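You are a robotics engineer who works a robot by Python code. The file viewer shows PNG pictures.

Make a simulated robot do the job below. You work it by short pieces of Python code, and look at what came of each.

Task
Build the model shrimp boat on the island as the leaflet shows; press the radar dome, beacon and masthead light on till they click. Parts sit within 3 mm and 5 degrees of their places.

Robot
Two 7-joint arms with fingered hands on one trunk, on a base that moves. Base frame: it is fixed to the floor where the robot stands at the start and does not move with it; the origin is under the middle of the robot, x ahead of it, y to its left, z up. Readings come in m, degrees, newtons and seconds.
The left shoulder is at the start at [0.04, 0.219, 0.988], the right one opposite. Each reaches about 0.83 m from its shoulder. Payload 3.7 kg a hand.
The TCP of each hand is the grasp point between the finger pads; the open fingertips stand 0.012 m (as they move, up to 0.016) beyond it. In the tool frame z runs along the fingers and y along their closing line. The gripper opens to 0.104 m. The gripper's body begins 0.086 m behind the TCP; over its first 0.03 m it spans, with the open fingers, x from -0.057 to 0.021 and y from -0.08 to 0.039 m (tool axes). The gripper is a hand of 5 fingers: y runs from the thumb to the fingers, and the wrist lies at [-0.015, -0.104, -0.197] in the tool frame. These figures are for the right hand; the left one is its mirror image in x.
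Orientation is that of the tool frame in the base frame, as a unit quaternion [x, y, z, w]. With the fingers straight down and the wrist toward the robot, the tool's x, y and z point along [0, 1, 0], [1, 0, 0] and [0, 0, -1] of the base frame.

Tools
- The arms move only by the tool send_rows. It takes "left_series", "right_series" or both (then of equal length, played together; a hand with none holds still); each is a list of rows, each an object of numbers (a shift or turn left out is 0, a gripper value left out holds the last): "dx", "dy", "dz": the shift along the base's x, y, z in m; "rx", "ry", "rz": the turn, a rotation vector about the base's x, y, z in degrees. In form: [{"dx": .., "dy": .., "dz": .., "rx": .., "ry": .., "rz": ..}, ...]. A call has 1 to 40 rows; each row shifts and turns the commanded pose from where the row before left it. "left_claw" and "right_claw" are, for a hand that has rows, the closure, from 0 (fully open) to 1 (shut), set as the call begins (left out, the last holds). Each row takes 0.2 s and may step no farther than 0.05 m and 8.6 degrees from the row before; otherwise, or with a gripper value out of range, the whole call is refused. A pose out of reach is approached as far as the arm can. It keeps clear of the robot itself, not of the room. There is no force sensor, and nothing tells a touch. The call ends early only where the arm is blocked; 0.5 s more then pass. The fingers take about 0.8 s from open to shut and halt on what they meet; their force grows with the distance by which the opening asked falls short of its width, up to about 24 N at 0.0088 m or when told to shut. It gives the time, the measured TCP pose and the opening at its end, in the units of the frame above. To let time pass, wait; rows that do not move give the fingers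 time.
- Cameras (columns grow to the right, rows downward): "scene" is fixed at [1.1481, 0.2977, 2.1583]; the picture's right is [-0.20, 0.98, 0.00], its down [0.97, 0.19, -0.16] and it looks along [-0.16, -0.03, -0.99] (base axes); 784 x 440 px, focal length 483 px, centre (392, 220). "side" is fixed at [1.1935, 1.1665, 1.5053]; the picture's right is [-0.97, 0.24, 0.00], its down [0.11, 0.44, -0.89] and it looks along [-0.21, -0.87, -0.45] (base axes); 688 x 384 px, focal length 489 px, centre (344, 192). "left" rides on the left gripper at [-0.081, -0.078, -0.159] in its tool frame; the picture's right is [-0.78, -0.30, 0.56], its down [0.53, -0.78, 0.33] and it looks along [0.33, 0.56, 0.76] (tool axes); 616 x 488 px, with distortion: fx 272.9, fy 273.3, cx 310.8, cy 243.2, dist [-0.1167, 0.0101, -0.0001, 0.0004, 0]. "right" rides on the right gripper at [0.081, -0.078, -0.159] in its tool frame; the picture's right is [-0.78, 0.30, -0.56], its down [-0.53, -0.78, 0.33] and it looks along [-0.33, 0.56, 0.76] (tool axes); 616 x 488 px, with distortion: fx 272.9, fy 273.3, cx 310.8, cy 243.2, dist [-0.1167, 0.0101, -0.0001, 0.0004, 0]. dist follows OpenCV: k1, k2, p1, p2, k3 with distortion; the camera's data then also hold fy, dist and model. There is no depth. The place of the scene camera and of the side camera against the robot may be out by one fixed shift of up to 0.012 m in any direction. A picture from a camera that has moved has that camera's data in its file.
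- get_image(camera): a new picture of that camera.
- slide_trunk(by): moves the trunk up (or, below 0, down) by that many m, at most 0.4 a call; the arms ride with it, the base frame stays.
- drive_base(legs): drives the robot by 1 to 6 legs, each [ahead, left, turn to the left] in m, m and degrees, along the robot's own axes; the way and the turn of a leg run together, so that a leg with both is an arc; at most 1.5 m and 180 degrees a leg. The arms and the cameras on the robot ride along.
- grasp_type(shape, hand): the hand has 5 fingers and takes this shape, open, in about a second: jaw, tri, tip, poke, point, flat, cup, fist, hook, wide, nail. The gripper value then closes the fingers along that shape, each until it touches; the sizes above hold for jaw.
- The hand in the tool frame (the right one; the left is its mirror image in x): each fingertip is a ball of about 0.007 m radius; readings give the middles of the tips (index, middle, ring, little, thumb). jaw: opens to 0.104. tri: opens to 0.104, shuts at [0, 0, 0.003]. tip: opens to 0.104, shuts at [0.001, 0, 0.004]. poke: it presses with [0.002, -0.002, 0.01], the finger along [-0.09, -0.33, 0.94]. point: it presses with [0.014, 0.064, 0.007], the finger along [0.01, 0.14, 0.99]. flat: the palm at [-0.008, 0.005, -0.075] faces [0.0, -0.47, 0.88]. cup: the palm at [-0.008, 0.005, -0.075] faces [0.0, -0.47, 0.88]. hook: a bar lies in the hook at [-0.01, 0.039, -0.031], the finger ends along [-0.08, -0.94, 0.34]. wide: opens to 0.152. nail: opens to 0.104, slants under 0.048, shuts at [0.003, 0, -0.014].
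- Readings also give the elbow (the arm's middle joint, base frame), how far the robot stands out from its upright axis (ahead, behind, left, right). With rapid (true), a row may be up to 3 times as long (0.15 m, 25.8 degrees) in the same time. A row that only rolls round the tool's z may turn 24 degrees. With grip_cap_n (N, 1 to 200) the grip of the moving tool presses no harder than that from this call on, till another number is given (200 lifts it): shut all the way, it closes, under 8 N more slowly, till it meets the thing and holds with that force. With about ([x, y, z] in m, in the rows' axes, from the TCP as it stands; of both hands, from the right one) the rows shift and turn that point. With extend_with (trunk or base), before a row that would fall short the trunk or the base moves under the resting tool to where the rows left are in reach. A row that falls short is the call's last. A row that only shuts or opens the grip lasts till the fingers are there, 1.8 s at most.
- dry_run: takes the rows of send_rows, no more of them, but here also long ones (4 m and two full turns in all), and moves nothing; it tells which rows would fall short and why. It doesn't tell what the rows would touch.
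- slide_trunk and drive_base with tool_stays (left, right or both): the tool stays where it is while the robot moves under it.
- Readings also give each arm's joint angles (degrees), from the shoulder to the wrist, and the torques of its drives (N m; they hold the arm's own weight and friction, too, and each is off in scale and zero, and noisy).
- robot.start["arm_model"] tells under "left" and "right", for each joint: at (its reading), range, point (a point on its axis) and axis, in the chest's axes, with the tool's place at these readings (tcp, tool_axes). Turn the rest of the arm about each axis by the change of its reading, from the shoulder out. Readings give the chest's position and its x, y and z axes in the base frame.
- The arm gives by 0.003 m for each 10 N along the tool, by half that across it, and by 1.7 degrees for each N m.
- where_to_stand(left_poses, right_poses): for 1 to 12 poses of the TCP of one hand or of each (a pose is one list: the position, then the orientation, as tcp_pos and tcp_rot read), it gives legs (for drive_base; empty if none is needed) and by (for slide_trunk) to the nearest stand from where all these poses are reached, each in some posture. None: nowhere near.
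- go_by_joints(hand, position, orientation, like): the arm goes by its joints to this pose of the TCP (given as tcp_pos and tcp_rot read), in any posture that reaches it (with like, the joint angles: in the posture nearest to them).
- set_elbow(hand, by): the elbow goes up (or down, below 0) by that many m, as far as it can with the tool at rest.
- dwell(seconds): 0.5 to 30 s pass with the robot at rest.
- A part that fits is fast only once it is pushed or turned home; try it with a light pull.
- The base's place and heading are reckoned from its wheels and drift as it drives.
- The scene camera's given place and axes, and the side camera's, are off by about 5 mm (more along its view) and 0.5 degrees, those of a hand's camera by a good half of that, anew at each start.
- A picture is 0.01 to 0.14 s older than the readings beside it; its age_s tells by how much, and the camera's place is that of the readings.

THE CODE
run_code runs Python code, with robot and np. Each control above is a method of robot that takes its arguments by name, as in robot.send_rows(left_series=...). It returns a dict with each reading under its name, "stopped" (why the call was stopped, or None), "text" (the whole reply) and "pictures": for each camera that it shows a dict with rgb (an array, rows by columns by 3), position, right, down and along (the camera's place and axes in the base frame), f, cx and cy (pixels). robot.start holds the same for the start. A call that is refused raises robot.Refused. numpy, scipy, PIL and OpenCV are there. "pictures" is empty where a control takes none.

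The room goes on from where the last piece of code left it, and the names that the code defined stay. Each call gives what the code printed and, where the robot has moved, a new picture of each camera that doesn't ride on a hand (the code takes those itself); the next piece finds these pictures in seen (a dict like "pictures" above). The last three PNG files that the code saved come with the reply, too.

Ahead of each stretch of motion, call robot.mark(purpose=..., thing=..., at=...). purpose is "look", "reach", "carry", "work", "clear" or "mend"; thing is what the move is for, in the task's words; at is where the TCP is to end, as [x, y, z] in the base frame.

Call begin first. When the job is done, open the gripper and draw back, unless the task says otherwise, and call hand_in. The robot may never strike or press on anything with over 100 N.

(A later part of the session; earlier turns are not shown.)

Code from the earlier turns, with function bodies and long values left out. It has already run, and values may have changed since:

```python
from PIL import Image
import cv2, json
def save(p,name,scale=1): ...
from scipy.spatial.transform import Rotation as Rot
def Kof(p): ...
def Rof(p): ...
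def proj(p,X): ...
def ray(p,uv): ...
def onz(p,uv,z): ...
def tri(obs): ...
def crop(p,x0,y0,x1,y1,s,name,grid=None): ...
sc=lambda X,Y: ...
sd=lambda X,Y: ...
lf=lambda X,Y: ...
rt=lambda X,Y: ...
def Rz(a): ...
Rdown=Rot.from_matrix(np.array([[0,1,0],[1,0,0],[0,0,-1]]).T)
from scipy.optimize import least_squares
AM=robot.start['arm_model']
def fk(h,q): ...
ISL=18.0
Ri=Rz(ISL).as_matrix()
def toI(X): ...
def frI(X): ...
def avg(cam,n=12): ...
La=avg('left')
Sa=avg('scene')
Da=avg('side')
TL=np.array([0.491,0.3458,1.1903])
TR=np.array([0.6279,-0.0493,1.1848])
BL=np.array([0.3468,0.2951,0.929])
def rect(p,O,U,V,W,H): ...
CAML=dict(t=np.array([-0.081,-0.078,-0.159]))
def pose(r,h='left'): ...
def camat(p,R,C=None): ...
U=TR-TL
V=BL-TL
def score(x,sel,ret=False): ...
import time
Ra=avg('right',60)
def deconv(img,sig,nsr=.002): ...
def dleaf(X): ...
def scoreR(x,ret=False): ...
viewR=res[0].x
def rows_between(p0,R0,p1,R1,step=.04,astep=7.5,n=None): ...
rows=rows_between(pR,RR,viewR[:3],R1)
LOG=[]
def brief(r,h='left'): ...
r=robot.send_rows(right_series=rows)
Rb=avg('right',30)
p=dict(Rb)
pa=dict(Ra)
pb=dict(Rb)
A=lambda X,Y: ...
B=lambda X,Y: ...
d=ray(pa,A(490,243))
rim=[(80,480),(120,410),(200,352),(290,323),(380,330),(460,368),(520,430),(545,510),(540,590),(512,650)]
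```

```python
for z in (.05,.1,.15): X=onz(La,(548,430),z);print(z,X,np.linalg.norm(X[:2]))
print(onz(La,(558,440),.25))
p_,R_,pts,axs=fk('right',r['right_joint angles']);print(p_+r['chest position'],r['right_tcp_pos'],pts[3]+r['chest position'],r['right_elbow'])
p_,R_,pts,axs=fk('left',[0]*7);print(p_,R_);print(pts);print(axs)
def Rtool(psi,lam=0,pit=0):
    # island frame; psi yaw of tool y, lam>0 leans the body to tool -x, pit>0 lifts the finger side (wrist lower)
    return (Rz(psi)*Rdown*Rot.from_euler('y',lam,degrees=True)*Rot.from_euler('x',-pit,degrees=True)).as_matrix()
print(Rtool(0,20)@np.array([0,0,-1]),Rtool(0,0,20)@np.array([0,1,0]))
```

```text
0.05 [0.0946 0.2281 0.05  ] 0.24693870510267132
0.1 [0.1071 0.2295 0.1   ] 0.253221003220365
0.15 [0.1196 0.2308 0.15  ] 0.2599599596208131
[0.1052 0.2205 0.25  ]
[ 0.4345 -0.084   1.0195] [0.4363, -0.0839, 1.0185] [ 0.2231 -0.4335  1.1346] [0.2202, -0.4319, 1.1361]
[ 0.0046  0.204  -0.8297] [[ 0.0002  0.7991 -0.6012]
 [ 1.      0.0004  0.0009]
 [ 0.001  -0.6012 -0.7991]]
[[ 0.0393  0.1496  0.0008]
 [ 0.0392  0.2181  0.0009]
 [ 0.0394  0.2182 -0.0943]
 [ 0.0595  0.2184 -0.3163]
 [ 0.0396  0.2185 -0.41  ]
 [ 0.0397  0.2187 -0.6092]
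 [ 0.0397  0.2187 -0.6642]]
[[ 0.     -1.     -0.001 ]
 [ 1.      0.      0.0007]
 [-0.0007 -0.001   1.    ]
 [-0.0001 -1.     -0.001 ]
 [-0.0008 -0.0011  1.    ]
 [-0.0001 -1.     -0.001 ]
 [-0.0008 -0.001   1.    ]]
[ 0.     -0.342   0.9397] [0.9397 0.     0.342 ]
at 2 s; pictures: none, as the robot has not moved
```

```python
p0_,R0_,pts0,_=fk('left',[0]*7)
SH=np.array([0.0394,0.2182,0.0009]);WT=R0_.T@(pts0[5]-p0_);print(WT)
E0=np.array([0.020,0,-0.3172]);F0=np.array([-0.020,0,-0.2929])
def Ry_(a):c,s=np.cos(a),np.sin(a);return np.array([[c,0,s],[0,1,0],[-s,0,c]])
RNG=np.array(AM['left']['range'])
def ik(p,R,sw):
    """p,R in chest frame; sw: swivel deg, 0 = elbow up, >0 elbow to the left of the shoulder-wrist line"""
    W=p-R@(-WT)*-1*-1 if False else p+R@WT
    d=W-SH;D_=np.linalg.norm(d);l1,l2=np.linalg.norm(E0),np.linalg.norm(F0)
    c=(D_**2-l1**2-l2**2)/(2*l1*l2)
    if abs(c)>1: return None
    q4=np.arccos(c)+np.arctan2(.02,.3172)+np.arctan2(.02,.2929)
    w=E0+Ry_(-q4)@F0;n=d/D_
    up=np.array([0,0,1.])-n*n[2];up/=np.linalg.norm(up);lf_=np.cross(up,n)
    e=np.cos(np.radians(sw))*up+np.sin(np.radians(sw))*lf_
    n0=w/np.linalg.norm(w);e0=E0-n0*(E0@n0);e0/=np.linalg.norm(e0)
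    R123=np.array([n,e,np.cross(n,e)]).T@np.array([n0,e0,np.cross(n0,e0)])
    a=Rot.from_matrix(R123).as_euler('YXZ',degrees=True)
    wrap=lambda x:(x+180)%360-180
    M=(R123@Ry_(-q4)).T@R@R0_.T
    b=Rot.from_matrix(M).as_euler('ZYZ',degrees=True)
    out=[]
    for s in ([-a[0],a[1],a[2]],[wrap(-a[0]+180),wrap(180-a[1]),wrap(a[2]+180)]):
        for w_ in ([b[0],-b[1],b[2]],[wrap(b[0]+180),b[1],wrap(b[2]+180)]):
            q=np.r_[s,np.degrees(q4),w_];out.append((np.minimum(q-RNG[:,0],RNG[:,1]-q).min(),q))
    return out,SH+R123@E0,W
def swivel(E,W):
    n=(W-SH)/np.linalg.norm(W-SH);up=np.array([0,0,1.])-n*n[2];up/=np.linalg.norm(up);lf_=np.cross(up,n)
    return np.degrees(np.arctan2((E-SH)@lf_,(E-SH)@up))
q=robot.start['left_joint angles'];p_,R_,pts,_=fk('left',q);s=swivel(pts[3],pts[5]);print(s,ik(p_,R_,s))
def toChest(stand,pI,RI):
    a0,b0,hd,zc=stand;Rc=Rz(hd).as_matrix();return Rc.T@(np.array(pI)-[a0,b0,zc]),Rc.T@RI
def seg(a,b,n=12): return a+np.linspace(0,1,n)[:,None]*(b-a)
def evalpose(stand,pI,RI,sws=range(-40,181,10),neg6=True):
    a0,b0,hd,zc=stand;Rc=Rz(hd).as_matrix();o=np.array([a0,b0,zc]);p,R=toChest(stand,pI,RI);res=[]
    for sw in sws:
        s=ik(p,R,sw)
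        if s is None: return []
        sols,E,W=s
        m,q=max([x for x in sols if (x[1][5]<=0 or not neg6)],key=lambda x:x[0])
        EI,WI,SI=Rc@E+o,Rc@W+o,Rc@SH+o
        cl=min(dleaf(frI(seg(SI,EI))).min()-.055,dleaf(frI(seg(EI,WI))).min()-.045)
        res.append((sw,m,cl,q,EI,np.linalg.norm(W-SH)))
    return res
def summ(stand,name,pI,RI):
    res=evalpose(stand,pI,RI)
    if not res: print(name,'OUT OF REACH');return
    ok=[x for x in res if x[1]>3 and x[2]>.015]
    if not ok:
        b=max(res,key=lambda x:min(x[1]/300,x[2]));print(name,'none; best',b[0],round(b[1]),round(b[2],3),np.round(b[3]));return
    b=max(ok,key=lambda x:min(x[1]/300,x[2]))
    print(name,'d %.3f'%b[5],'sw',[x[0] for x in ok][0],[x[0] for x in ok][-1],'best',b[0],round(b[1]),round(b[2],3),np.round(b[3]))
T=[('cabin pick',(.783,.304,.955),(58,0)),('cabin place',(.955,.23,1.12),(0,0)),('cabin down',(.955,.23,1.04),(0,0)),
 ('roof pick',(.737,-.105,.935),(-20,0)),('roof pick lean',(.737,-.105,.935),(-20,-25)),('roof place',(.955,.23,1.11),(0,0)),
 ('green pick',(.745,.385,.945),(0,0)),('green place',(.975,.21,1.075),(0,0)),('funnel pick',(.685,.22,.955),(30,0)),('funnel pick',(.685,.22,.955),(-30,0)),('beacon',(.69,.345,.945),(0,0)),('dome',(1.057,.32,.945),(0,0)),
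 ('winch pick',(.785,.012,.945),(90,-25)),('winch pick',(.785,.012,.945),(-90,25)),('winch place',(.955,.07,1.05),(90,-25)),('winch place',(.955,.07,1.05),(-90,25)),
 ('door pick',(.71,.185,.95),(0,0)),('door place',(1.005,.02,1.045),(0,0)),('xtree',(.722,.098,.935),(55,0)),('xtree',(.722,.098,.935),(-125,0)),
 ('whouse',(.745,-.385,.945),(0,0)),('hatch',(.895,-.295,.95),(0,0))]
for stand in [(.085,.12,-65,1.225),(.085,-.1,-65,1.225)]:
    print(stand)
    for n,pI,o in T: summ(stand,n+str(o),pI,Rtool(*o))
```

```text
[ 0.015  -0.1045 -0.1973]
137.34665781159276 ([(np.float64(-0.25433075255457993), array([ 126.3501,   32.7048,  -53.2656,   46.6981,   62.812 , -115.2543,    7.692 ])), (np.float64(-0.3079955139411368), array([ 126.3501,   32.7048,  -53.2656,   46.6981, -117.188 ,  115.2543, -172.308 ])), (np.float64(-0.2952167290056309), array([ -53.6499,  147.2952,  126.7344,   46.6981,   62.812 , -115.2543,    7.692 ])), (np.float64(-0.3079955139411368), array([ -53.6499,  147.2952,  126.7344,   46.6981, -117.188 ,  115.2543, -172.308 ]))], array([0.2543, 0.3761, 0.1739]), array([0.3991, 0.358 , 0.4286]))
(0.085, 0.12, -65, 1.225)
cabin pick(58, 0) d 0.425 sw -40 160 best 80 27 0.086 [  89.  118. -103.  100.   53.  -88.  110.]
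cabin place(0, 0) d 0.563 sw -40 150 best 60 35 0.116 [ 15. 112. -39.  54. 108. -50.  22.]
cabin down(0, 0) d 0.555 sw -40 150 best 40 35 0.103 [  1. 112. -48.  57. 122. -33.  22.]
roof pick(-20, 0) none; best 60 10 0.009 [-56. 112.  28.  99.  54. -52.  93.]
roof pick lean(-20, -25) d 0.420 sw 10 130 best 120 43 0.03 [ -4.  57.  12. 101.  44. -61.  58.]
roof place(0, 0) d 0.561 sw -40 150 best 60 36 0.114 [ 16. 111. -41.  54. 107. -49.  23.]
green pick(0, 0) d 0.416 sw -40 180 best 150 28 0.125 [-30.  28.  92. 102.  39. -87.  -3.]
green place(0, 0) d 0.575 sw -40 140 best 40 35 0.09 [-12. 112. -34.  47. 128. -40.  17.]
funnel pick(30, 0) none; best 70 14 -0.014 [ 72. 123. -98. 130.  46. -78. 114.]
funnel pick(-30, 0) d 0.330 sw -40 170 best 130 22 0.072 [-43.  27.  75. 122.  57. -81.   2.]
beacon(0, 0) d 0.350 sw -40 180 best 140 26 0.141 [-38.  19.  87. 118.  42. -87.   9.]
dome(0, 0) OUT OF REACH
winch pick(90, -25) none; best 40 -4 0.026 [ -61.  128.   17.   83.   91.  -81. -176.]
winch pick(-90, 25) d 0.431 sw -40 140 best 110 35 0.054 [-31.  63.  38.  98.  71. -54. -44.]
winch place(90, -25) d 0.597 sw 50 50 best 50 4 0.018 [ 107.   55. -143.   32.   85.  -85.  139.]
winch place(-90, 25) d 0.586 sw -40 110 best 10 20 0.058 [ -45.  119.  -30.   41. -144.  -53. -118.]
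door pick(0, 0) none; best 70 19 0.009 [  74.  125. -100.  125.   43.  -57.   86.]
door place(0, 0) OUT OF REACH
xtree(55, 0) none; best 40 23 0.012 [-30. 119. -13. 107.  81. -71. 149.]
xtree(-125, 0) d 0.504 sw -40 140 best 80 29 0.087 [ 104.  101. -118.   77.  129.  -75.  -94.]
whouse(0, 0) OUT OF REACH
hatch(0, 0) OUT OF REACH
(0.085, -0.1, -65, 1.225)
cabin pick(58, 0) d 0.499 sw -40 40 best -30 29 0.049 [ -25.  116.  -96.   78. -135.  -11.   -4.]
cabin place(0, 0) OUT OF REACH
cabin down(0, 0) OUT OF REACH
roof pick(-20, 0) none; best 0 2 0.002 [ 151.   43.  129.  116.  -27.  -24. -170.]
roof pick lean(-20, -25) d 0.396 sw -30 0 best -20 27 0.018 [ 137.   47.  120.  107.  -71.  -53. -112.]
roof place(0, 0) OUT OF REACH
green pick(0, 0) d 0.566 sw 20 150 best 140 12 0.049 [-54.  39. 110.  52.  62. -72. -36.]
green place(0, 0) OUT OF REACH
funnel pick(30, 0) none; best 110 0 -0.03 [-66.  21.  84. 113.  42. -76.  48.]
funnel pick(-30, 0) d 0.453 sw -20 140 best 130 13 0.045 [-53.  23.  98.  92.  77. -82. -37.]
beacon(0, 0) d 0.502 sw 0 160 best 140 16 0.07 [-50.  25. 108.  77.  60. -78. -27.]
dome(0, 0) OUT OF REACH
winch pick(90, -25) none; best -40 14 0.005 [115.  24. 127. 104. 150. -10. 150.]
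winch pick(-90, 25) d 0.456 sw 20 30 best 20 9 0.029 [  20.  121.  -91.   91. -135.  -35. -163.]
winch place(90, -25) d 0.559 sw -20 70 best 10 25 0.087 [-34. 122. -40.  55. 117. -53. 133.]
winch place(-90, 25) OUT OF REACH
door pick(0, 0) none; best 60 -1 -0.011 [  73.  148. -109.  106.   72.  -26.   38.]
door place(0, 0) d 0.606 sw -40 40 best -20 14 0.023 [ 119.   66.  132.   22. -150.  -45.  -16.]
xtree(55, 0) none; best -10 5 0.007 [152.  46. 115. 114.  60. -20. 167.]
xtree(-125, 0) d 0.549 sw -20 -10 best -10 10 0.054 [ -18.  109.  -81.   60. -153.  -84. -162.]
whouse(0, 0) d 0.480 sw -40 30 best -40 8 0.072 [ 111.   -5.  139.   84. -144.  -14.   26.]
hatch(0, 0) d 0.551 sw -40 -30 best -40 13 0.024 [ 104.   20.  134.   59. -137.  -22.    7.]
at 2 s; pictures: none, as the robot has not moved
```

```python
robot.mark(purpose='reach',thing='cabin (deckhouse)',at=[0.506,0.345,1.217])
r=robot.slide_trunk(by=0.235,tool_stays='left');LOG.append(r);brief(r);brief(r,'right');print(r['stands out'],r['trunk travel left (down, up)'])
```

```text
t 6.7 stop None left [0.5047 0.3453 1.2169] q [0.707, 0.707, -0.002, 0.0] w 0.1036 J [87.2, 60.2, -48.2, 98.2, 72.4, -98.2, 29.8] elb [0.2155, 0.4885, 1.228] chest [0.0031, 0.0011, 1.2231] base [-0.0011, -0.0009, -0.0]
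t 6.7 stop None right [ 0.4356 -0.0824  1.2541] q [0.698, 0.663, 0.266, 0.054] w 0.1039 J [129.6, 45.8, -94.7, 134.8, -118.6, 77.8, -74.1] elb [0.2244, -0.4359, 1.3755] chest [0.0031, 0.0011, 1.2231] base [-0.0011, -0.0009, -0.0]
[0.582, 0.297, 0.563, 0.496] [-0.46, 0.011]
at 7 s; pictures: scene, side
```

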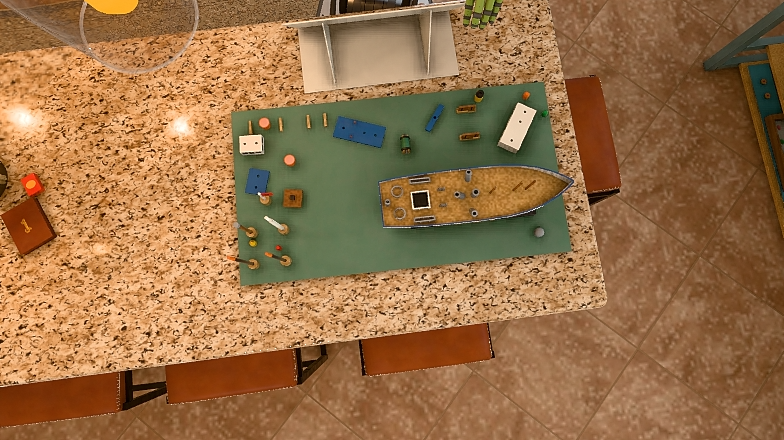

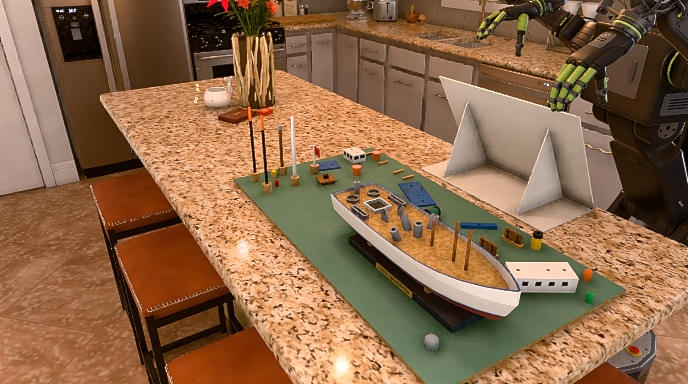

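```python
from scipy.spatial.transform import RotationSpline
from scipy.interpolate import CubicSpline, PchipInterpolator
class St: pass
G=St();G.yaw=ISL;G.off=np.zeros(3)      # world(island) = Rz(-yaw) odom + off
def o2w(p,R=None):
    M=Rz(-G.yaw).as_matrix();return (M@np.array(p)+G.off) if R is None else (M@np.array(p)+G.off,M@R)
def w2o(p): return Rz(G.yaw).as_matrix()@(np.array(p)-G.off)
G.last=r;G.p,G.R=o2w(np.array([0.5051,0.3454,1.2172]),Rdown.as_matrix())
def mkpath(wps,v=.04,w=7.0,p0=None,R0=None,ease=True):
    P=np.array([G.p if p0 is None else p0]+[np.array(x[0],float) for x in wps]);Rs=[G.R if R0 is None else R0]
    for x in wps: Rs.append(Rs[-1] if x[1] is None else x[1])
    RR_=Rot.from_matrix(np.array(Rs))
    ds=np.maximum(np.linalg.norm(np.diff(P,axis=0),axis=1)/v,np.degrees((RR_[1:]*RR_[:-1].inv()).magnitude())/w)+1e-6
    s=np.r_[0,np.cumsum(ds)];fp=PchipInterpolator(s,P) if len(P)>2 else (lambda t:P[0]+np.outer(t/s[-1],P[1]-P[0]))
    from scipy.spatial.transform import Slerp
    fr=Slerp(s,RR_)
    n=max(1,int(np.ceil(s[-1])))+(1 if ease and s[-1]>2 else 0)
    while True:
        wgt=np.ones(n)
        if ease and n>=4: wgt[0]=wgt[-1]=.5
        t=np.clip(np.r_[0,np.cumsum(wgt)]/wgt.sum()*s[-1],0,s[-1])
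        pp=fp(t);rr=fr(t);dp=np.diff(pp,axis=0);dr=(rr[1:]*rr[:-1].inv()).as_rotvec(degrees=True)
        if np.linalg.norm(dp,axis=1).max()<.049 and np.linalg.norm(dr,axis=1).max()<8.5: break
        n+=1
    M=Rz(G.yaw).as_matrix();dp=dp@M.T;dr=dr@M.T
    rows=[dict(dx=float(a[0]),dy=float(a[1]),dz=float(a[2]),rx=float(b[0]),ry=float(b[1]),rz=float(b[2])) for a,b in zip(dp,dr)]
    return rows,pp,rr.as_matrix()
def angles(R):
    y=R[:,1];psi=np.degrees(np.arctan2(y[1],y[0]));M=Rot.from_matrix(Rtool(psi).T@R).as_euler('XYZ',degrees=True)
    return np.round([psi,M[1],-M[0]],2)
def standof(r):
    x,y,h=r['robot x, y, heading'];c=o2w([x,y,r['chest position'][2]]);return (c[0],c[1],h-G.yaw,c[2])
def report(r):
    p,R=o2w(*pose(r));s=standof(r);q=r['left_joint angles'];_,_,pts,_=fk('left',q)
    Rc=Rz(s[2]).as_matrix();o=np.array([s[0],s[1],s[3]]);EI,WI,SI=Rc@pts[3]+o,Rc@pts[5]+o,Rc@SH+o
    cl=min(dleaf(frI(seg(SI,EI))).min()-.055,dleaf(frI(seg(EI,WI))).min()-.045)
    print('t',r['time_s'],'stop',r['stopped'],'tcp',p,angles(R),'err',np.round((p-G.p)*1e3,1),'w',r['left_gripper_width'],'J',q,'sw %.0f d %.3f leaf %.3f'%(swivel(pts[3],pts[5]),np.linalg.norm(pts[5]-SH),cl),'stand',np.round(s,3))
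def mark(purpose,thing,at): robot.mark(purpose=purpose,thing=thing,at=[round(float(v),4) for v in w2o(at)])
def go(wps,claw=None,cap=None,v=.04,w=7.0,extra=0,**kw):
    rows,pp,rr=mkpath(wps,v,w)
    rows+= [dict(dx=0.)]*extra
    if claw is not None: kw['left_claw']=float(claw)
    if cap is not None: kw['grip_cap_n']=cap
    r=robot.send_rows(left_series=rows,**kw);LOG.append(r);G.last=r;G.p,G.R=pp[-1].copy(),rr[-1].copy();report(r)
    if r['stopped'] or 'short' in r['text']: print(r['text'][:600])
    return r
def dry(wps,**kw):
    rows,_,_=mkpath(wps,**kw);print(len(rows),robot.dry_run(left_series=rows)['text'])
SHOTS=[]
def shot(n=3,name=None):
    p=avg('left',n);p['rd']=pose(G.last);p['cmd']=(G.p.copy(),G.R.copy());p['tips']=np.array(G.last['left_fingertips']);p['shape']=G.last['left_shape'];p['base']=G.last['robot x, y, heading'];p['q']=G.last['left_joint angles'];p['id']=len(SHOTS);SHOTS.append(p)
    if name: save(p,name,1.5)
    return p
shot()
mark('reach','cabin (deckhouse)',[.71,.25,1.17])
go([([.66,.22,1.222],Rtool(0)),([.71,.25,1.17],Rtool(15))])
s=shot(name='left.png')
```

```text
t 9.0 stop None tcp [0.7095 0.2501 1.1711] [14.77 -0.26  0.01] err [-0.5  0.1  1.1] w 0.1036 J [87.0, 52.2, -54.3, 71.8, 49.9, -93.4, 39.9] sw 119 d 0.518 leaf 0.128 stand [ -0.001  -0.001 -18.      1.223]
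at 9 s; pictures: scene, side, left.png
```

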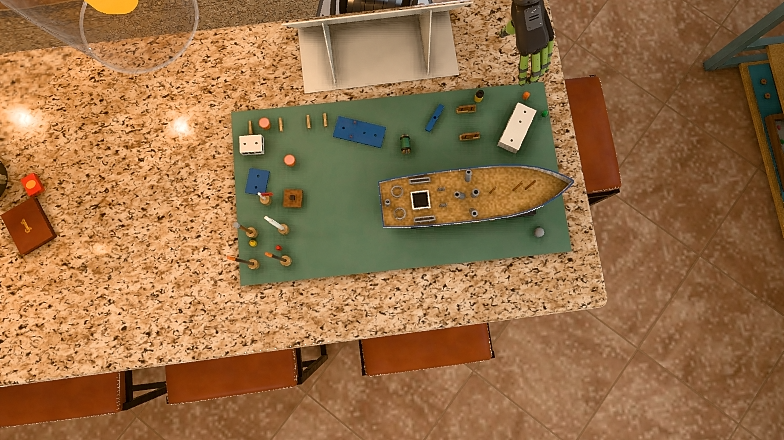

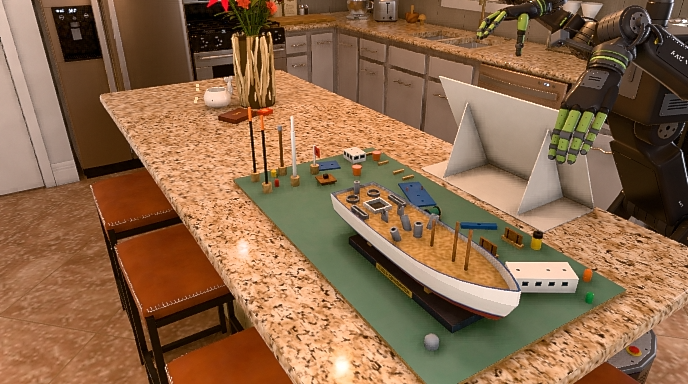

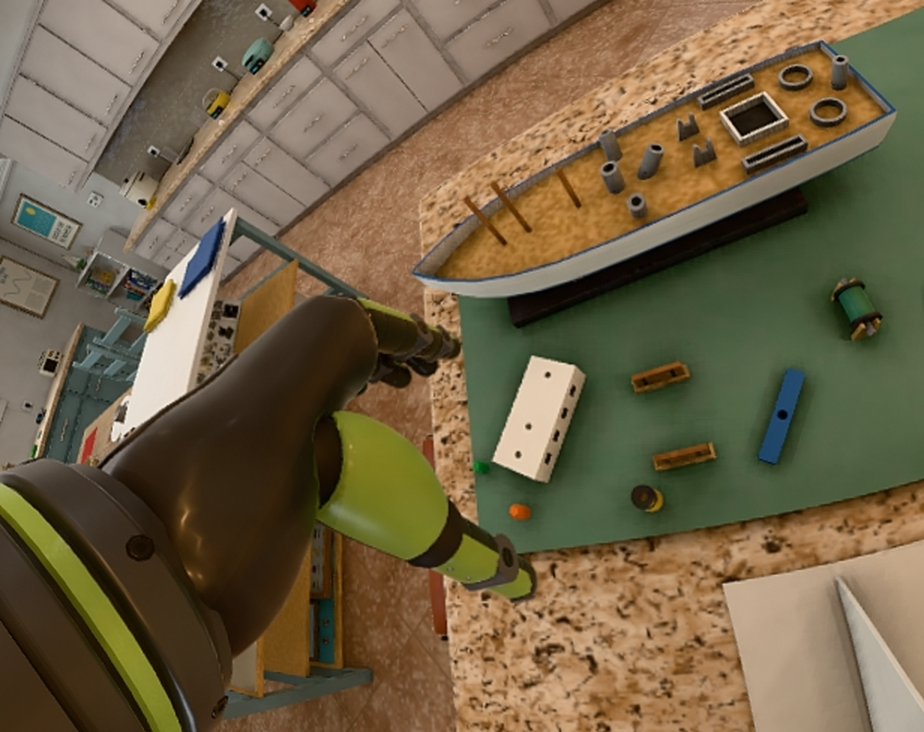

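```python
def leg_to(a,b,hd):
    s=standof(G.last);d=np.array([a-s[0],b-s[1],0]);th=hd-s[2]
    v=Rz(-(s[2]+th/2)).as_matrix()@d;k=np.sinc(np.radians(th/2)/np.pi)
    return [float(v[0]/k),float(v[1]/k),float(th)]
lg=leg_to(.086,.185,-65);print(lg)
mark('reach','cabin (deckhouse)',G.p)
r=robot.drive_base(legs=[lg],tool_stays='left');LOG.append(r);G.last=r;report(r);print(r['text'][:300],r['stands out'])
s=shot(name='left.png')
```

```text
[-0.059169696843211286, 0.2024343121711982, -47.0]
t 16.2 stop None tcp [0.707  0.2387 1.1711] [14.51 -0.1   0.06] err [ -3.  -11.3   1.1] w 0.1036 J [82.8, 119.0, -54.4, 121.5, 70.5, -106.3, 74.0] sw 104 d 0.334 leaf 0.141 stand [  0.084   0.181 -65.4     1.221]
time_s: 16.2
left_tcp_pos: [0.5986, 0.4455, 1.1711]
left_tcp_rot: [0.481, 0.877, 0.0, 0.001]
left_gripper_width: 0.1036
left_shape: jaw
left_fingertips: [[-0.0054, 0.0583, 0.0033], [0.0109, 0.0589, 0.004], [0.0282, 0.0603, -0.0001], [0.0425, 0.0575, -0.0185], [-0.0004, -0.0584, 0.0022]]
left_joint a [0.5, 0.3, 0.668, 0.495]
at 16 s; pictures: scene, side, left.png
```

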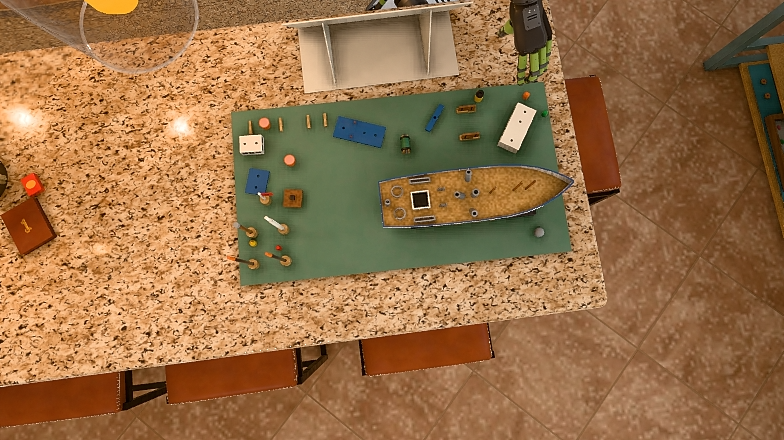

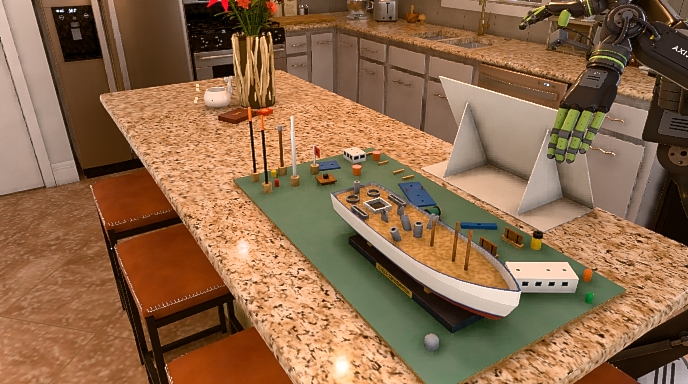

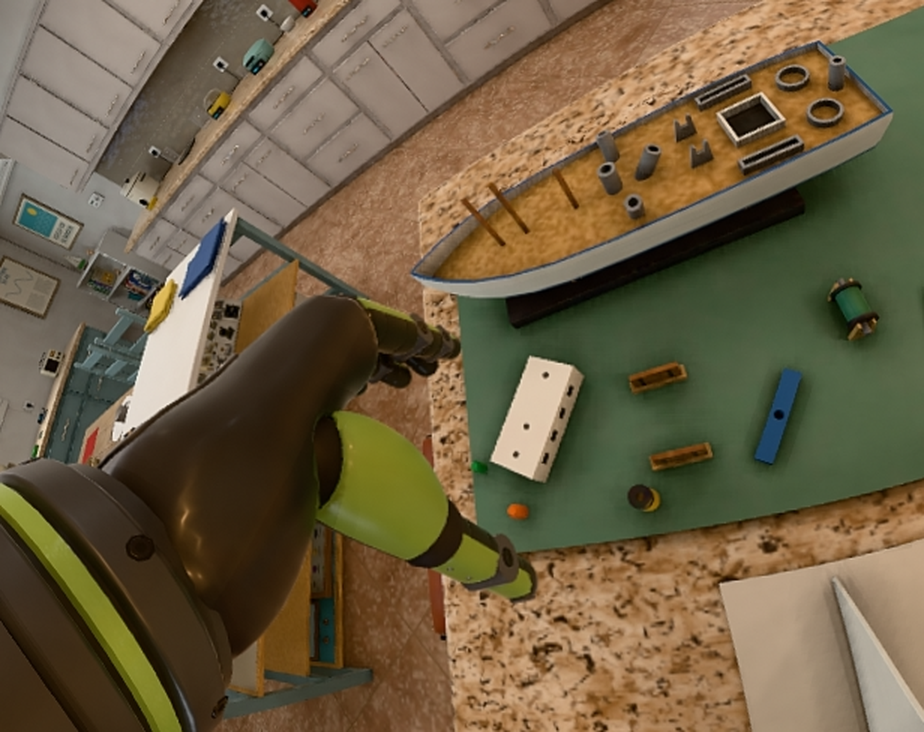

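```python
def rays(c,uv):
    uv=np.asarray(uv,float).reshape(-1,2)
    x0=(uv[:,0]-c['cx'])/c['f'];y0=(uv[:,1]-c['cy'])/c.get('fy',c['f']);x,y=x0,y0
    if 'dist' in c:
        k1,k2,p1,p2,k3=c['dist'];rd=np.hypot(x0,y0)+1e-12;ru=rd.copy()
        for i in range(8): ru=ru-(ru*(1+k1*ru**2+k2*ru**4)-rd)/np.maximum(1+3*k1*ru**2+5*k2*ru**4,.2)
        x,y=x0*ru/rd,y0*ru/rd
        for i in range(2):
            r2=x*x+y*y;xa=x0-2*p1*x*y-p2*(r2+2*x*x);ya=y0-p1*(r2+2*y*y)-2*p2*x*y;rd=np.hypot(xa,ya)+1e-12
            for k in range(2): ru=ru-(ru*(1+k1*ru**2+k2*ru**4)-rd)/np.maximum(1+3*k1*ru**2+5*k2*ru**4,.2)
            x,y=xa*ru/rd,ya*ru/rd
    return np.stack([x,y,np.ones_like(x)],1)
def pcam(c,Xc):
    z=np.where(Xc[:,2]>1e-3,Xc[:,2],np.nan);x=Xc[:,0]/z;y=Xc[:,1]/z
    if 'dist' in c:
        k1,k2,p1,p2,k3=c['dist'];r2=x*x+y*y;f=1+k1*r2+k2*r2*r2
        x,y=x*f+2*p1*x*y+p2*(r2+2*x*x),y*f+p1*(r2+2*y*y)+2*p2*x*y
    return np.stack([c['f']*x+c['cx'],c.get('fy',c['f'])*y+c['cy']],1)
def PJ(s,X): return pcam(s,(np.atleast_2d(X)-s['C'])@s['Rc'].T)
def BP(s,uv,z):
    d=rays(s,uv)@s['Rc'];t=(z-s['C'][2])/d[:,2];t=np.where(t>0,t,np.nan);return s['C']+d*t[:,None]
def TRI(obs):
    A=np.zeros((3,3));b=np.zeros(3)
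    for s,uv in obs:
        d=(rays(s,uv)@s['Rc'])[0];d/=np.linalg.norm(d);M=np.eye(3)-np.outer(d,d);A+=M;b+=M@s['C']
    X=np.linalg.solve(A,b)
    X=least_squares(lambda X:np.concatenate([PJ(s,X)[0]-uv for s,uv in obs]),X).x
    return X,np.round([PJ(s,X)[0]-uv for s,uv in obs],1).tolist()
HE=dict(t=np.array([-0.081,-0.078,-0.159]),R=CAML['R'].copy())
print([np.round(s['rd'][1].T@(s['position']-s['rd'][0]),4) for s in SHOTS])
def initcam(s):
    p,R=o2w(*s['rd']);s['C']=p+R@HE['t'];s['Rc']=HE['R']@R.T
def fixcam(p,name):
    s=dict(p);s['cx']-=.5;s['cy']-=.5;s['C']=toI(p['position']);s['Rc']=Rof(p)@Ri;s['C0']=s['C'].copy();s['Rc0']=s['Rc'].copy();s['id']=name;return s
SC=fixcam(Sa,'scene');SD=fixcam(Da,'side')
for s in SHOTS: initcam(s)
def view(s,X,half,scale,name=None,draw=None,grid=10,sharp=0):
    from PIL import ImageDraw
    uv=PJ(s,X)[0] if len(X)==3 else np.array(X);hx,hy=(half,half) if np.isscalar(half) else half
    H,W=s['rgb'].shape[:2];x0,y0=int(max(0,uv[0]-hx)),int(max(0,uv[1]-hy));x1,y1=int(min(W,uv[0]+hx)),int(min(H,uv[1]+hy))
    im=Image.fromarray(s['rgb'][y0:y1,x0:x1]).resize((int((x1-x0)*scale),int((y1-y0)*scale)),Image.BICUBIC);d=ImageDraw.Draw(im)
    if grid:
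        for x in range((x0//grid+1)*grid,x1,grid):
            Xx=(x-x0+.5)*scale;d.line([(Xx,0),(Xx,6)],fill=(255,255,0));d.text((Xx+2,6),str(x),fill=(255,255,0))
        for y in range((y0//grid+1)*grid,y1,grid):
            Y=(y-y0+.5)*scale;d.line([(0,Y),(6,Y)],fill=(255,255,0));d.text((8,Y-4),str(y),fill=(255,255,0))
    cols=[(255,0,255),(0,255,255),(255,255,0),(255,60,60),(60,255,60)]
    for k,P in enumerate(draw or []):
        P=np.atleast_2d(P);q=PJ(s,P) if P.shape[1]==3 else P
        for a,b in (q-[x0-.5,y0-.5])*scale:
            if np.isfinite(a): d.rectangle([a-.6,b-.6,a+.6,b+.6],fill=cols[k%5])
    if name: im.save(name)
    print('crop',s['id'],'u=X/%g+%.1f v=Y/%g+%.1f'%(scale,x0-.5,scale,y0-.5),im.size)
    return im
def tile(ims,name):
    W=sum(i.width for i in ims)+4*(len(ims)-1);H=max(i.height for i in ims);o=Image.new('RGB',(W,H));x=0
    for i in ims:o.paste(i,(x,0));x+=i.width+4
    o.save(name)
def ortho(s,z,a0,a1,b0,b1,res):
    a=np.arange(a0,a1,res)+res/2;b=np.arange(b0,b1,res)+res/2;A_,B_=np.meshgrid(a,b,indexing='ij')
    uv=np.nan_to_num(PJ(s,np.stack([A_.ravel(),B_.ravel(),np.full(A_.size,z)],1)),nan=-9).reshape(len(a),len(b),2).astype(np.float32)
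    return cv2.remap(s['rgb'],uv[...,0],uv[...,1],cv2.INTER_CUBIC)
Image.fromarray(np.vstack([ortho(s,1.018,.87,1.04,-.09,.41,.0004) for s in (SHOTS[1],SC)])).save('a.png')
view(SHOTS[1],(440,110),(170,100),4.5,'b.png',grid=20)
```

```text
[array([-0.081 , -0.0773, -0.1585]), array([-0.0816, -0.0798, -0.1596]), array([-0.0822, -0.0779, -0.1588])]
crop 1 u=X/4.5+269.5 v=Y/4.5+9.5 (1530, 900)
at 16 s; pictures: a.png, b.png
```

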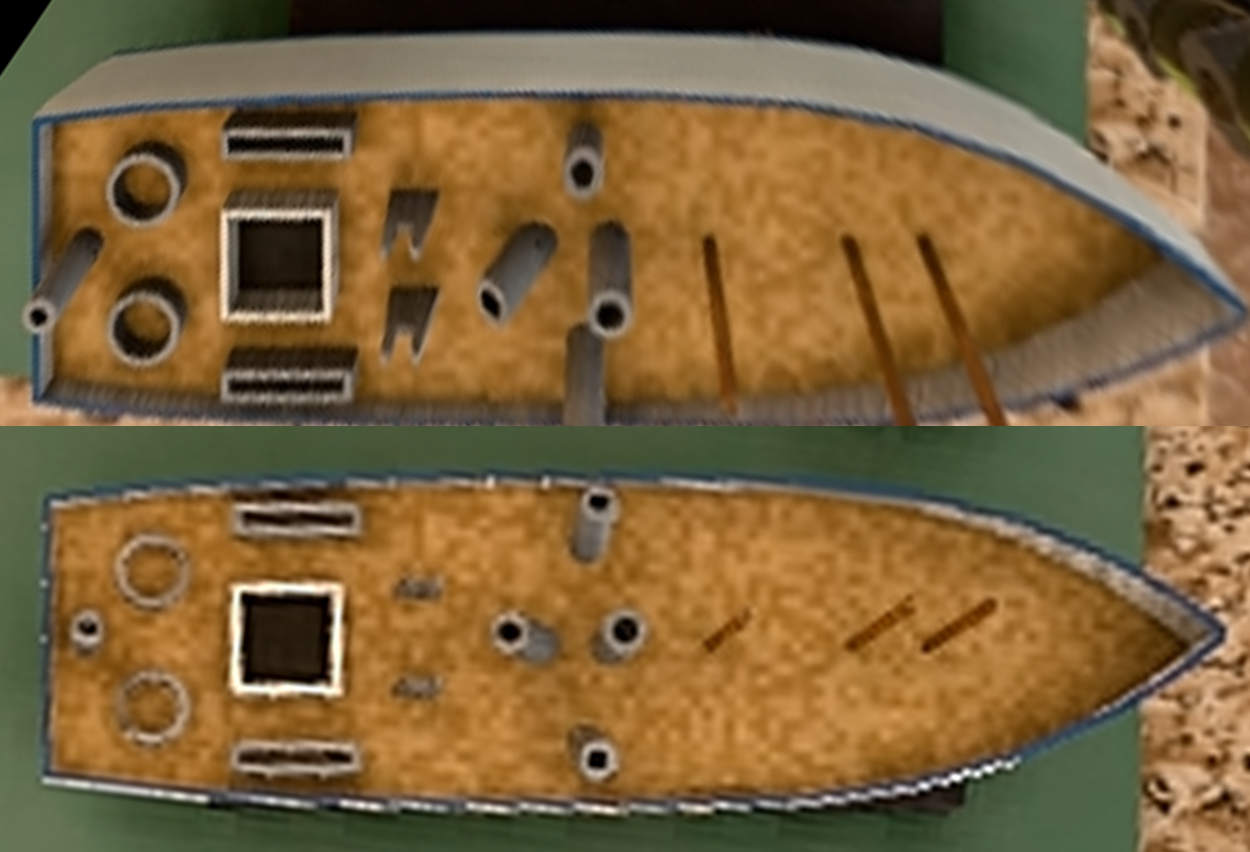

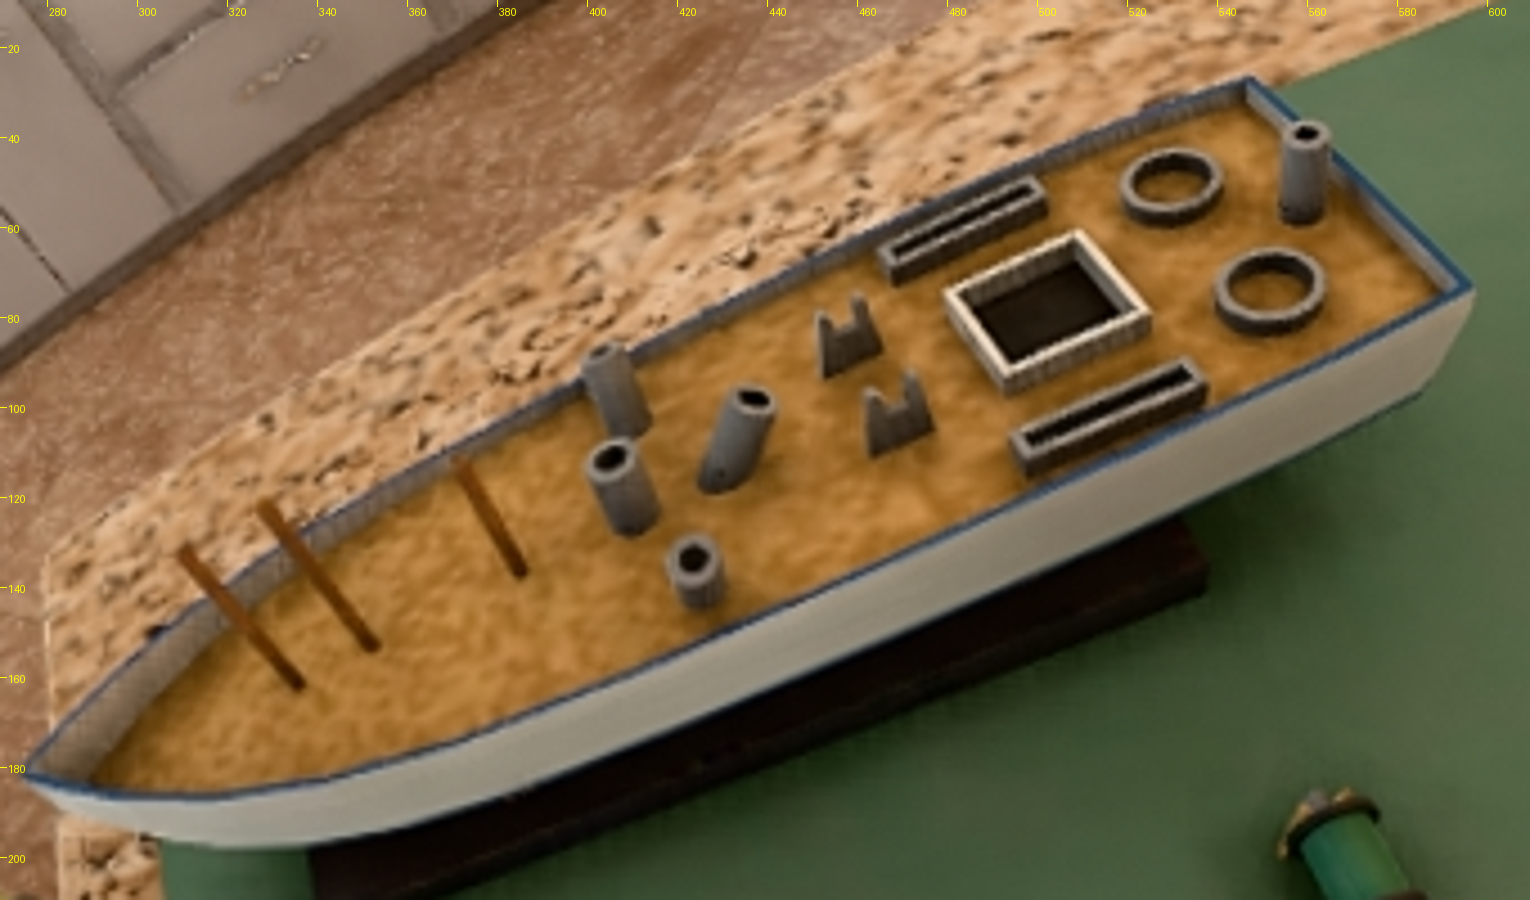

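```python
Z=dict(g=.927,d=1.018)
def boxpts(a0,a1,b0,b1,z0,z1): return np.array([[a,b,z] for a in(a0,a1) for b in(b0,b1) for z in(z0,z1)])
AC=.961
hullb=np.array([-.073,-.02,.06,.14,.22,.27,.32,.36,.41]);hullw=np.array([.057,.063,.066,.068,.066,.06,.046,.028,0.002])
hullz=np.array([1.026,1.026,1.027,1.028,1.031,1.034,1.038,1.042,1.048])
OCC=dict(hull=np.array([[AC+sg*(w+.004),b,z] for b,w,zz in zip(hullb,hullw,hullz) for sg in(-1,1) for z in(.93,zz)]),
  leaf=np.array([toI(TL),toI(TR),toI(BL),toI(BL+U),[.64,.18,.93],[.64,-.245,.93]]),
  poles=boxpts(.97,1.08,-.42,-.30,.93,1.15),
  p1=boxpts(AC-.004,AC+.004,.275,.283,1.018,1.10),p2=boxpts(AC-.004,AC+.004,.245,.253,1.018,1.10),p3=boxpts(AC-.004,AC+.004,.189,.197,1.018,1.076),
  ms=boxpts(AC-.009,AC+.009,.143,.162,1.018,1.047),bs=boxpts(AC-.009,AC+.009,.10,.132,1.018,1.047),
  os1=boxpts(AC-.063,AC-.033,.134,.151,1.018,1.047),os2=boxpts(AC+.033,AC+.063,.134,.151,1.018,1.047),
  cr=boxpts(AC-.023,AC+.023,.063,.087,1.018,1.04),ha=boxpts(AC-.023,AC+.023,.0,.048,1.018,1.03),
  d1=boxpts(AC-.055,AC-.039,0,.054,1.018,1.028),d2=boxpts(AC+.039,AC+.055,0,.054,1.018,1.028),
  b1=boxpts(AC-.043,AC-.011,-.046,-.014,1.018,1.026),b2=boxpts(AC+.011,AC+.043,-.046,-.014,1.018,1.026),fs=boxpts(AC-.007,AC+.007,-.063,-.048,1.018,1.048))
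HP=np.array([(0,295),(66,300),(150,222),(220,187),(272,199),(316,222),(345,290),(368,378),(358,412),(285,395),(225,400),(150,488),(0,488)],np.int32)
def fillhull(m,s,P,val=0,dil=2):
    Xc=(P-s['C'])@s['Rc'].T
    if Xc[:,2].max()<.02: return
    PP=np.vstack([seg(P[i],P[j],12) for i in range(len(P)) for j in range(i)]) if len(P)<=10 else P
    Xc=(PP-s['C'])@s['Rc'].T;Xc=Xc[(Xc[:,2]>.01)&(np.hypot(Xc[:,0],Xc[:,1])<2.4*Xc[:,2])]
    if len(Xc)<3: return
    h=cv2.convexHull(np.round(pcam(s,Xc)).astype(np.int32));cv2.fillConvexPoly(m,h,val);cv2.polylines(m,[h],True,val,2*dil+1)
def prep(s):
    H,W=s['rgb'].shape[:2];g=np.log(s.get('f32',s['rgb']).astype(np.float32)@np.array([.4,.45,.15],np.float32)+8);s['g']=g
    uv=np.stack(np.meshgrid(np.arange(W),np.arange(H)),-1).reshape(-1,2)
    occ=s.setdefault('occ',dict(OCC));s['m']={}
    X=BP(s,uv,Z['g']);a,b=X[:,0],X[:,1]
    m=(a>.40)&(a<1.24)&(b>-.85)&(b<.445)&~((a>.652)&(a<1.122)&(b>-.45)&(b<.412))
    m=m.reshape(H,W).astype(np.uint8)
    for k,P in occ.items(): fillhull(m,s,P)
    s['m']['g']=m
    X=BP(s,uv,Z['d']);a,b=X[:,0],X[:,1]
    m=((b>-.064)&(b<.36)&(np.abs(a-AC)<np.interp(b,hullb,hullw)-.007)).reshape(H,W).astype(np.uint8)
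    for k,P in occ.items():
        if k not in('hull',): fillhull(m,s,P,dil=1)
    f=s['rgb'].astype(float)+1;col=((f[...,0]/f[...,2]>1.9)&(f[...,1]/f[...,0]>.5)&(f[...,1]/f[...,0]<.85)).astype(np.uint8)
    m&=cv2.erode(col,np.ones((5,5),np.uint8));s['m']['d']=m
    if 'dist' in s:
        for k in s['m']: cv2.fillPoly(s['m'][k],[HP],0)
def nconv(g,m,sg): return cv2.GaussianBlur(g*m,(0,0),sg)/(cv2.GaussianBlur(m,(0,0),sg)+1e-6)
def matchpair(si,sj,pl,rad=3,hw=9,step=14,thr=.6):
    """patches of si (the coarser view is best) searched in sj warped into si"""
    mi=si['m'][pl];ys,xs=np.nonzero(mi)
    if len(ys)<300 or sj['m'][pl].sum()<300: return np.zeros((0,4))
    H,W=mi.shape;pad=hw+rad+2
    x0,x1,y0,y1=xs.min()-pad,xs.max()+pad,ys.min()-pad,ys.max()+pad
    gx,gy=np.meshgrid(np.arange(x0,x1),np.arange(y0,y1));h,w=gx.shape
    uj=np.nan_to_num(PJ(sj,BP(si,np.stack([gx.ravel(),gy.ravel()],1),Z[pl])),nan=-99).clip(-99,2000).reshape(h,w,2).astype(np.float32)
    u2=cv2.resize(uj,(2*w,2*h),interpolation=cv2.INTER_LINEAR)
    wj=cv2.resize(cv2.remap(sj['g'],u2[...,0],u2[...,1],cv2.INTER_CUBIC),(w,h),interpolation=cv2.INTER_AREA)
    mj=cv2.remap(sj['m'][pl],uj[...,0],uj[...,1],cv2.INTER_NEAREST).astype(np.float32)
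    gi=cv2.remap(si['g'],gx.astype(np.float32),gy.astype(np.float32),cv2.INTER_NEAREST);m=cv2.remap(mi,gx.astype(np.float32),gy.astype(np.float32),cv2.INTER_NEAREST).astype(np.float32)
    if (m*mj).sum()<300: return np.zeros((0,4))
    a=(nconv(gi,m,.7)-nconv(gi,m,4))*m;b=(nconv(wj,mj,.7)-nconv(wj,mj,4))*mj
    cov=cv2.blur(m*mj,(2*hw+1,2*hw+1));out=[]
    for y in range(pad,h-pad,step):
        for x in range(pad,w-pad,step):
            if cov[y,x]<.55: continue
            sl=np.s_[y-hw:y+hw+1,x-hw:x+hw+1];s2=np.s_[y-hw-rad:y+hw+rad+1,x-hw-rad:x+hw+rad+1]
            num=cv2.matchTemplate(b[s2],a[sl],cv2.TM_CCORR);den=np.sqrt(np.maximum(cv2.matchTemplate(b[s2]**2,m[sl],cv2.TM_CCORR)*cv2.matchTemplate(mj[s2],a[sl]**2,cv2.TM_CCORR),0))+1e-6
            cnt=cv2.matchTemplate(mj[s2],m[sl],cv2.TM_CCORR);c=np.where(cnt>.4*(2*hw+1)**2,num/den,0)
            iy,ix=np.unravel_index(c.argmax(),c.shape)
            if c[iy,ix]<thr or min(iy,ix)==0 or max(iy,ix)==2*rad: continue
            n=c[iy-1:iy+2,ix-1:ix+2];gr=np.array([n[1,2]-n[1,0],n[2,1]-n[0,1]])/2
            Hs=np.array([[n[1,2]+n[1,0]-2*n[1,1],(n[2,2]+n[0,0]-n[0,2]-n[2,0])/4],[0,n[2,1]+n[0,1]-2*n[1,1]]]);Hs[1,0]=Hs[0,1]
            if np.linalg.eigvalsh(Hs).max()>-.02: continue
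            d=-np.linalg.solve(Hs,gr)
            if np.abs(d).max()>1: continue
            out.append([x+x0,y+y0,x+x0+ix-rad+d[0],y+y0+iy-rad+d[1]])
    out=np.array(out,float).reshape(-1,4)
    if len(out): out[:,2:]=PJ(sj,BP(si,out[:,2:],Z[pl]))
    return out[np.isfinite(out).all(1)]
def resid(si,sj,pl,M,z=None): return np.nan_to_num(PJ(si,BP(sj,M[:,2:],Z[pl] if z is None else z))-M[:,:2],nan=50)
for s in SHOTS+[SC,SD]: prep(s)
t=time.time()
for si,sj in [(SC,SHOTS[1]),(SC,SHOTS[0]),(SD,SHOTS[1]),(SHOTS[0],SHOTS[1]),(SHOTS[2],SHOTS[1]),(SC,SD)]:
    for pl in 'gd':
        M=matchpair(si,sj,pl,rad=10);e=resid(si,sj,pl,M) if len(M) else np.zeros((1,2))
        print(si['id'],sj['id'],pl,len(M),np.median(e,0),np.median(np.abs(e-np.median(e,0)),0))
print(time.time()-t)
ims=[]
for s in (SHOTS[1],SHOTS[0]):
    im=s['rgb'].copy();im[s['m']['g']>0]//=2;im[s['m']['d']>0,2]=255;ims.append(Image.fromarray(im))
tile(ims,'a.png')
```

```text
scene 1 g 49 [0.8427 2.5821] [0.9427 0.7042]
scene 1 d 4 [0.1095 3.8485] [0.0415 0.0873]
scene 0 g 50 [2.7125 1.7101] [0.8626 0.8371]
scene 0 d 0 [0. 0.] [0. 0.]
side 1 g 46 [ 2.5502 -0.9913] [0.7981 0.2588]
side 1 d 2 [1.6759 0.7439] [0.0924 0.0271]
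0 1 g 36 [ 0.1757 -2.7508] [0.1167 0.128 ]
0 1 d 0 [0. 0.] [0. 0.]
2 1 g 100 [-5.5043 -0.8288] [0.5809 0.2919]
2 1 d 14 [-6.0016  1.7863] [0.4578 0.0951]
scene side g 245 [3.2904 5.445 ] [1.271  0.7028]
scene side d 3 [-1.1094  4.1467] [0.0016 0.0633]
1.4658353328704834
at 16 s; pictures: a.png
```

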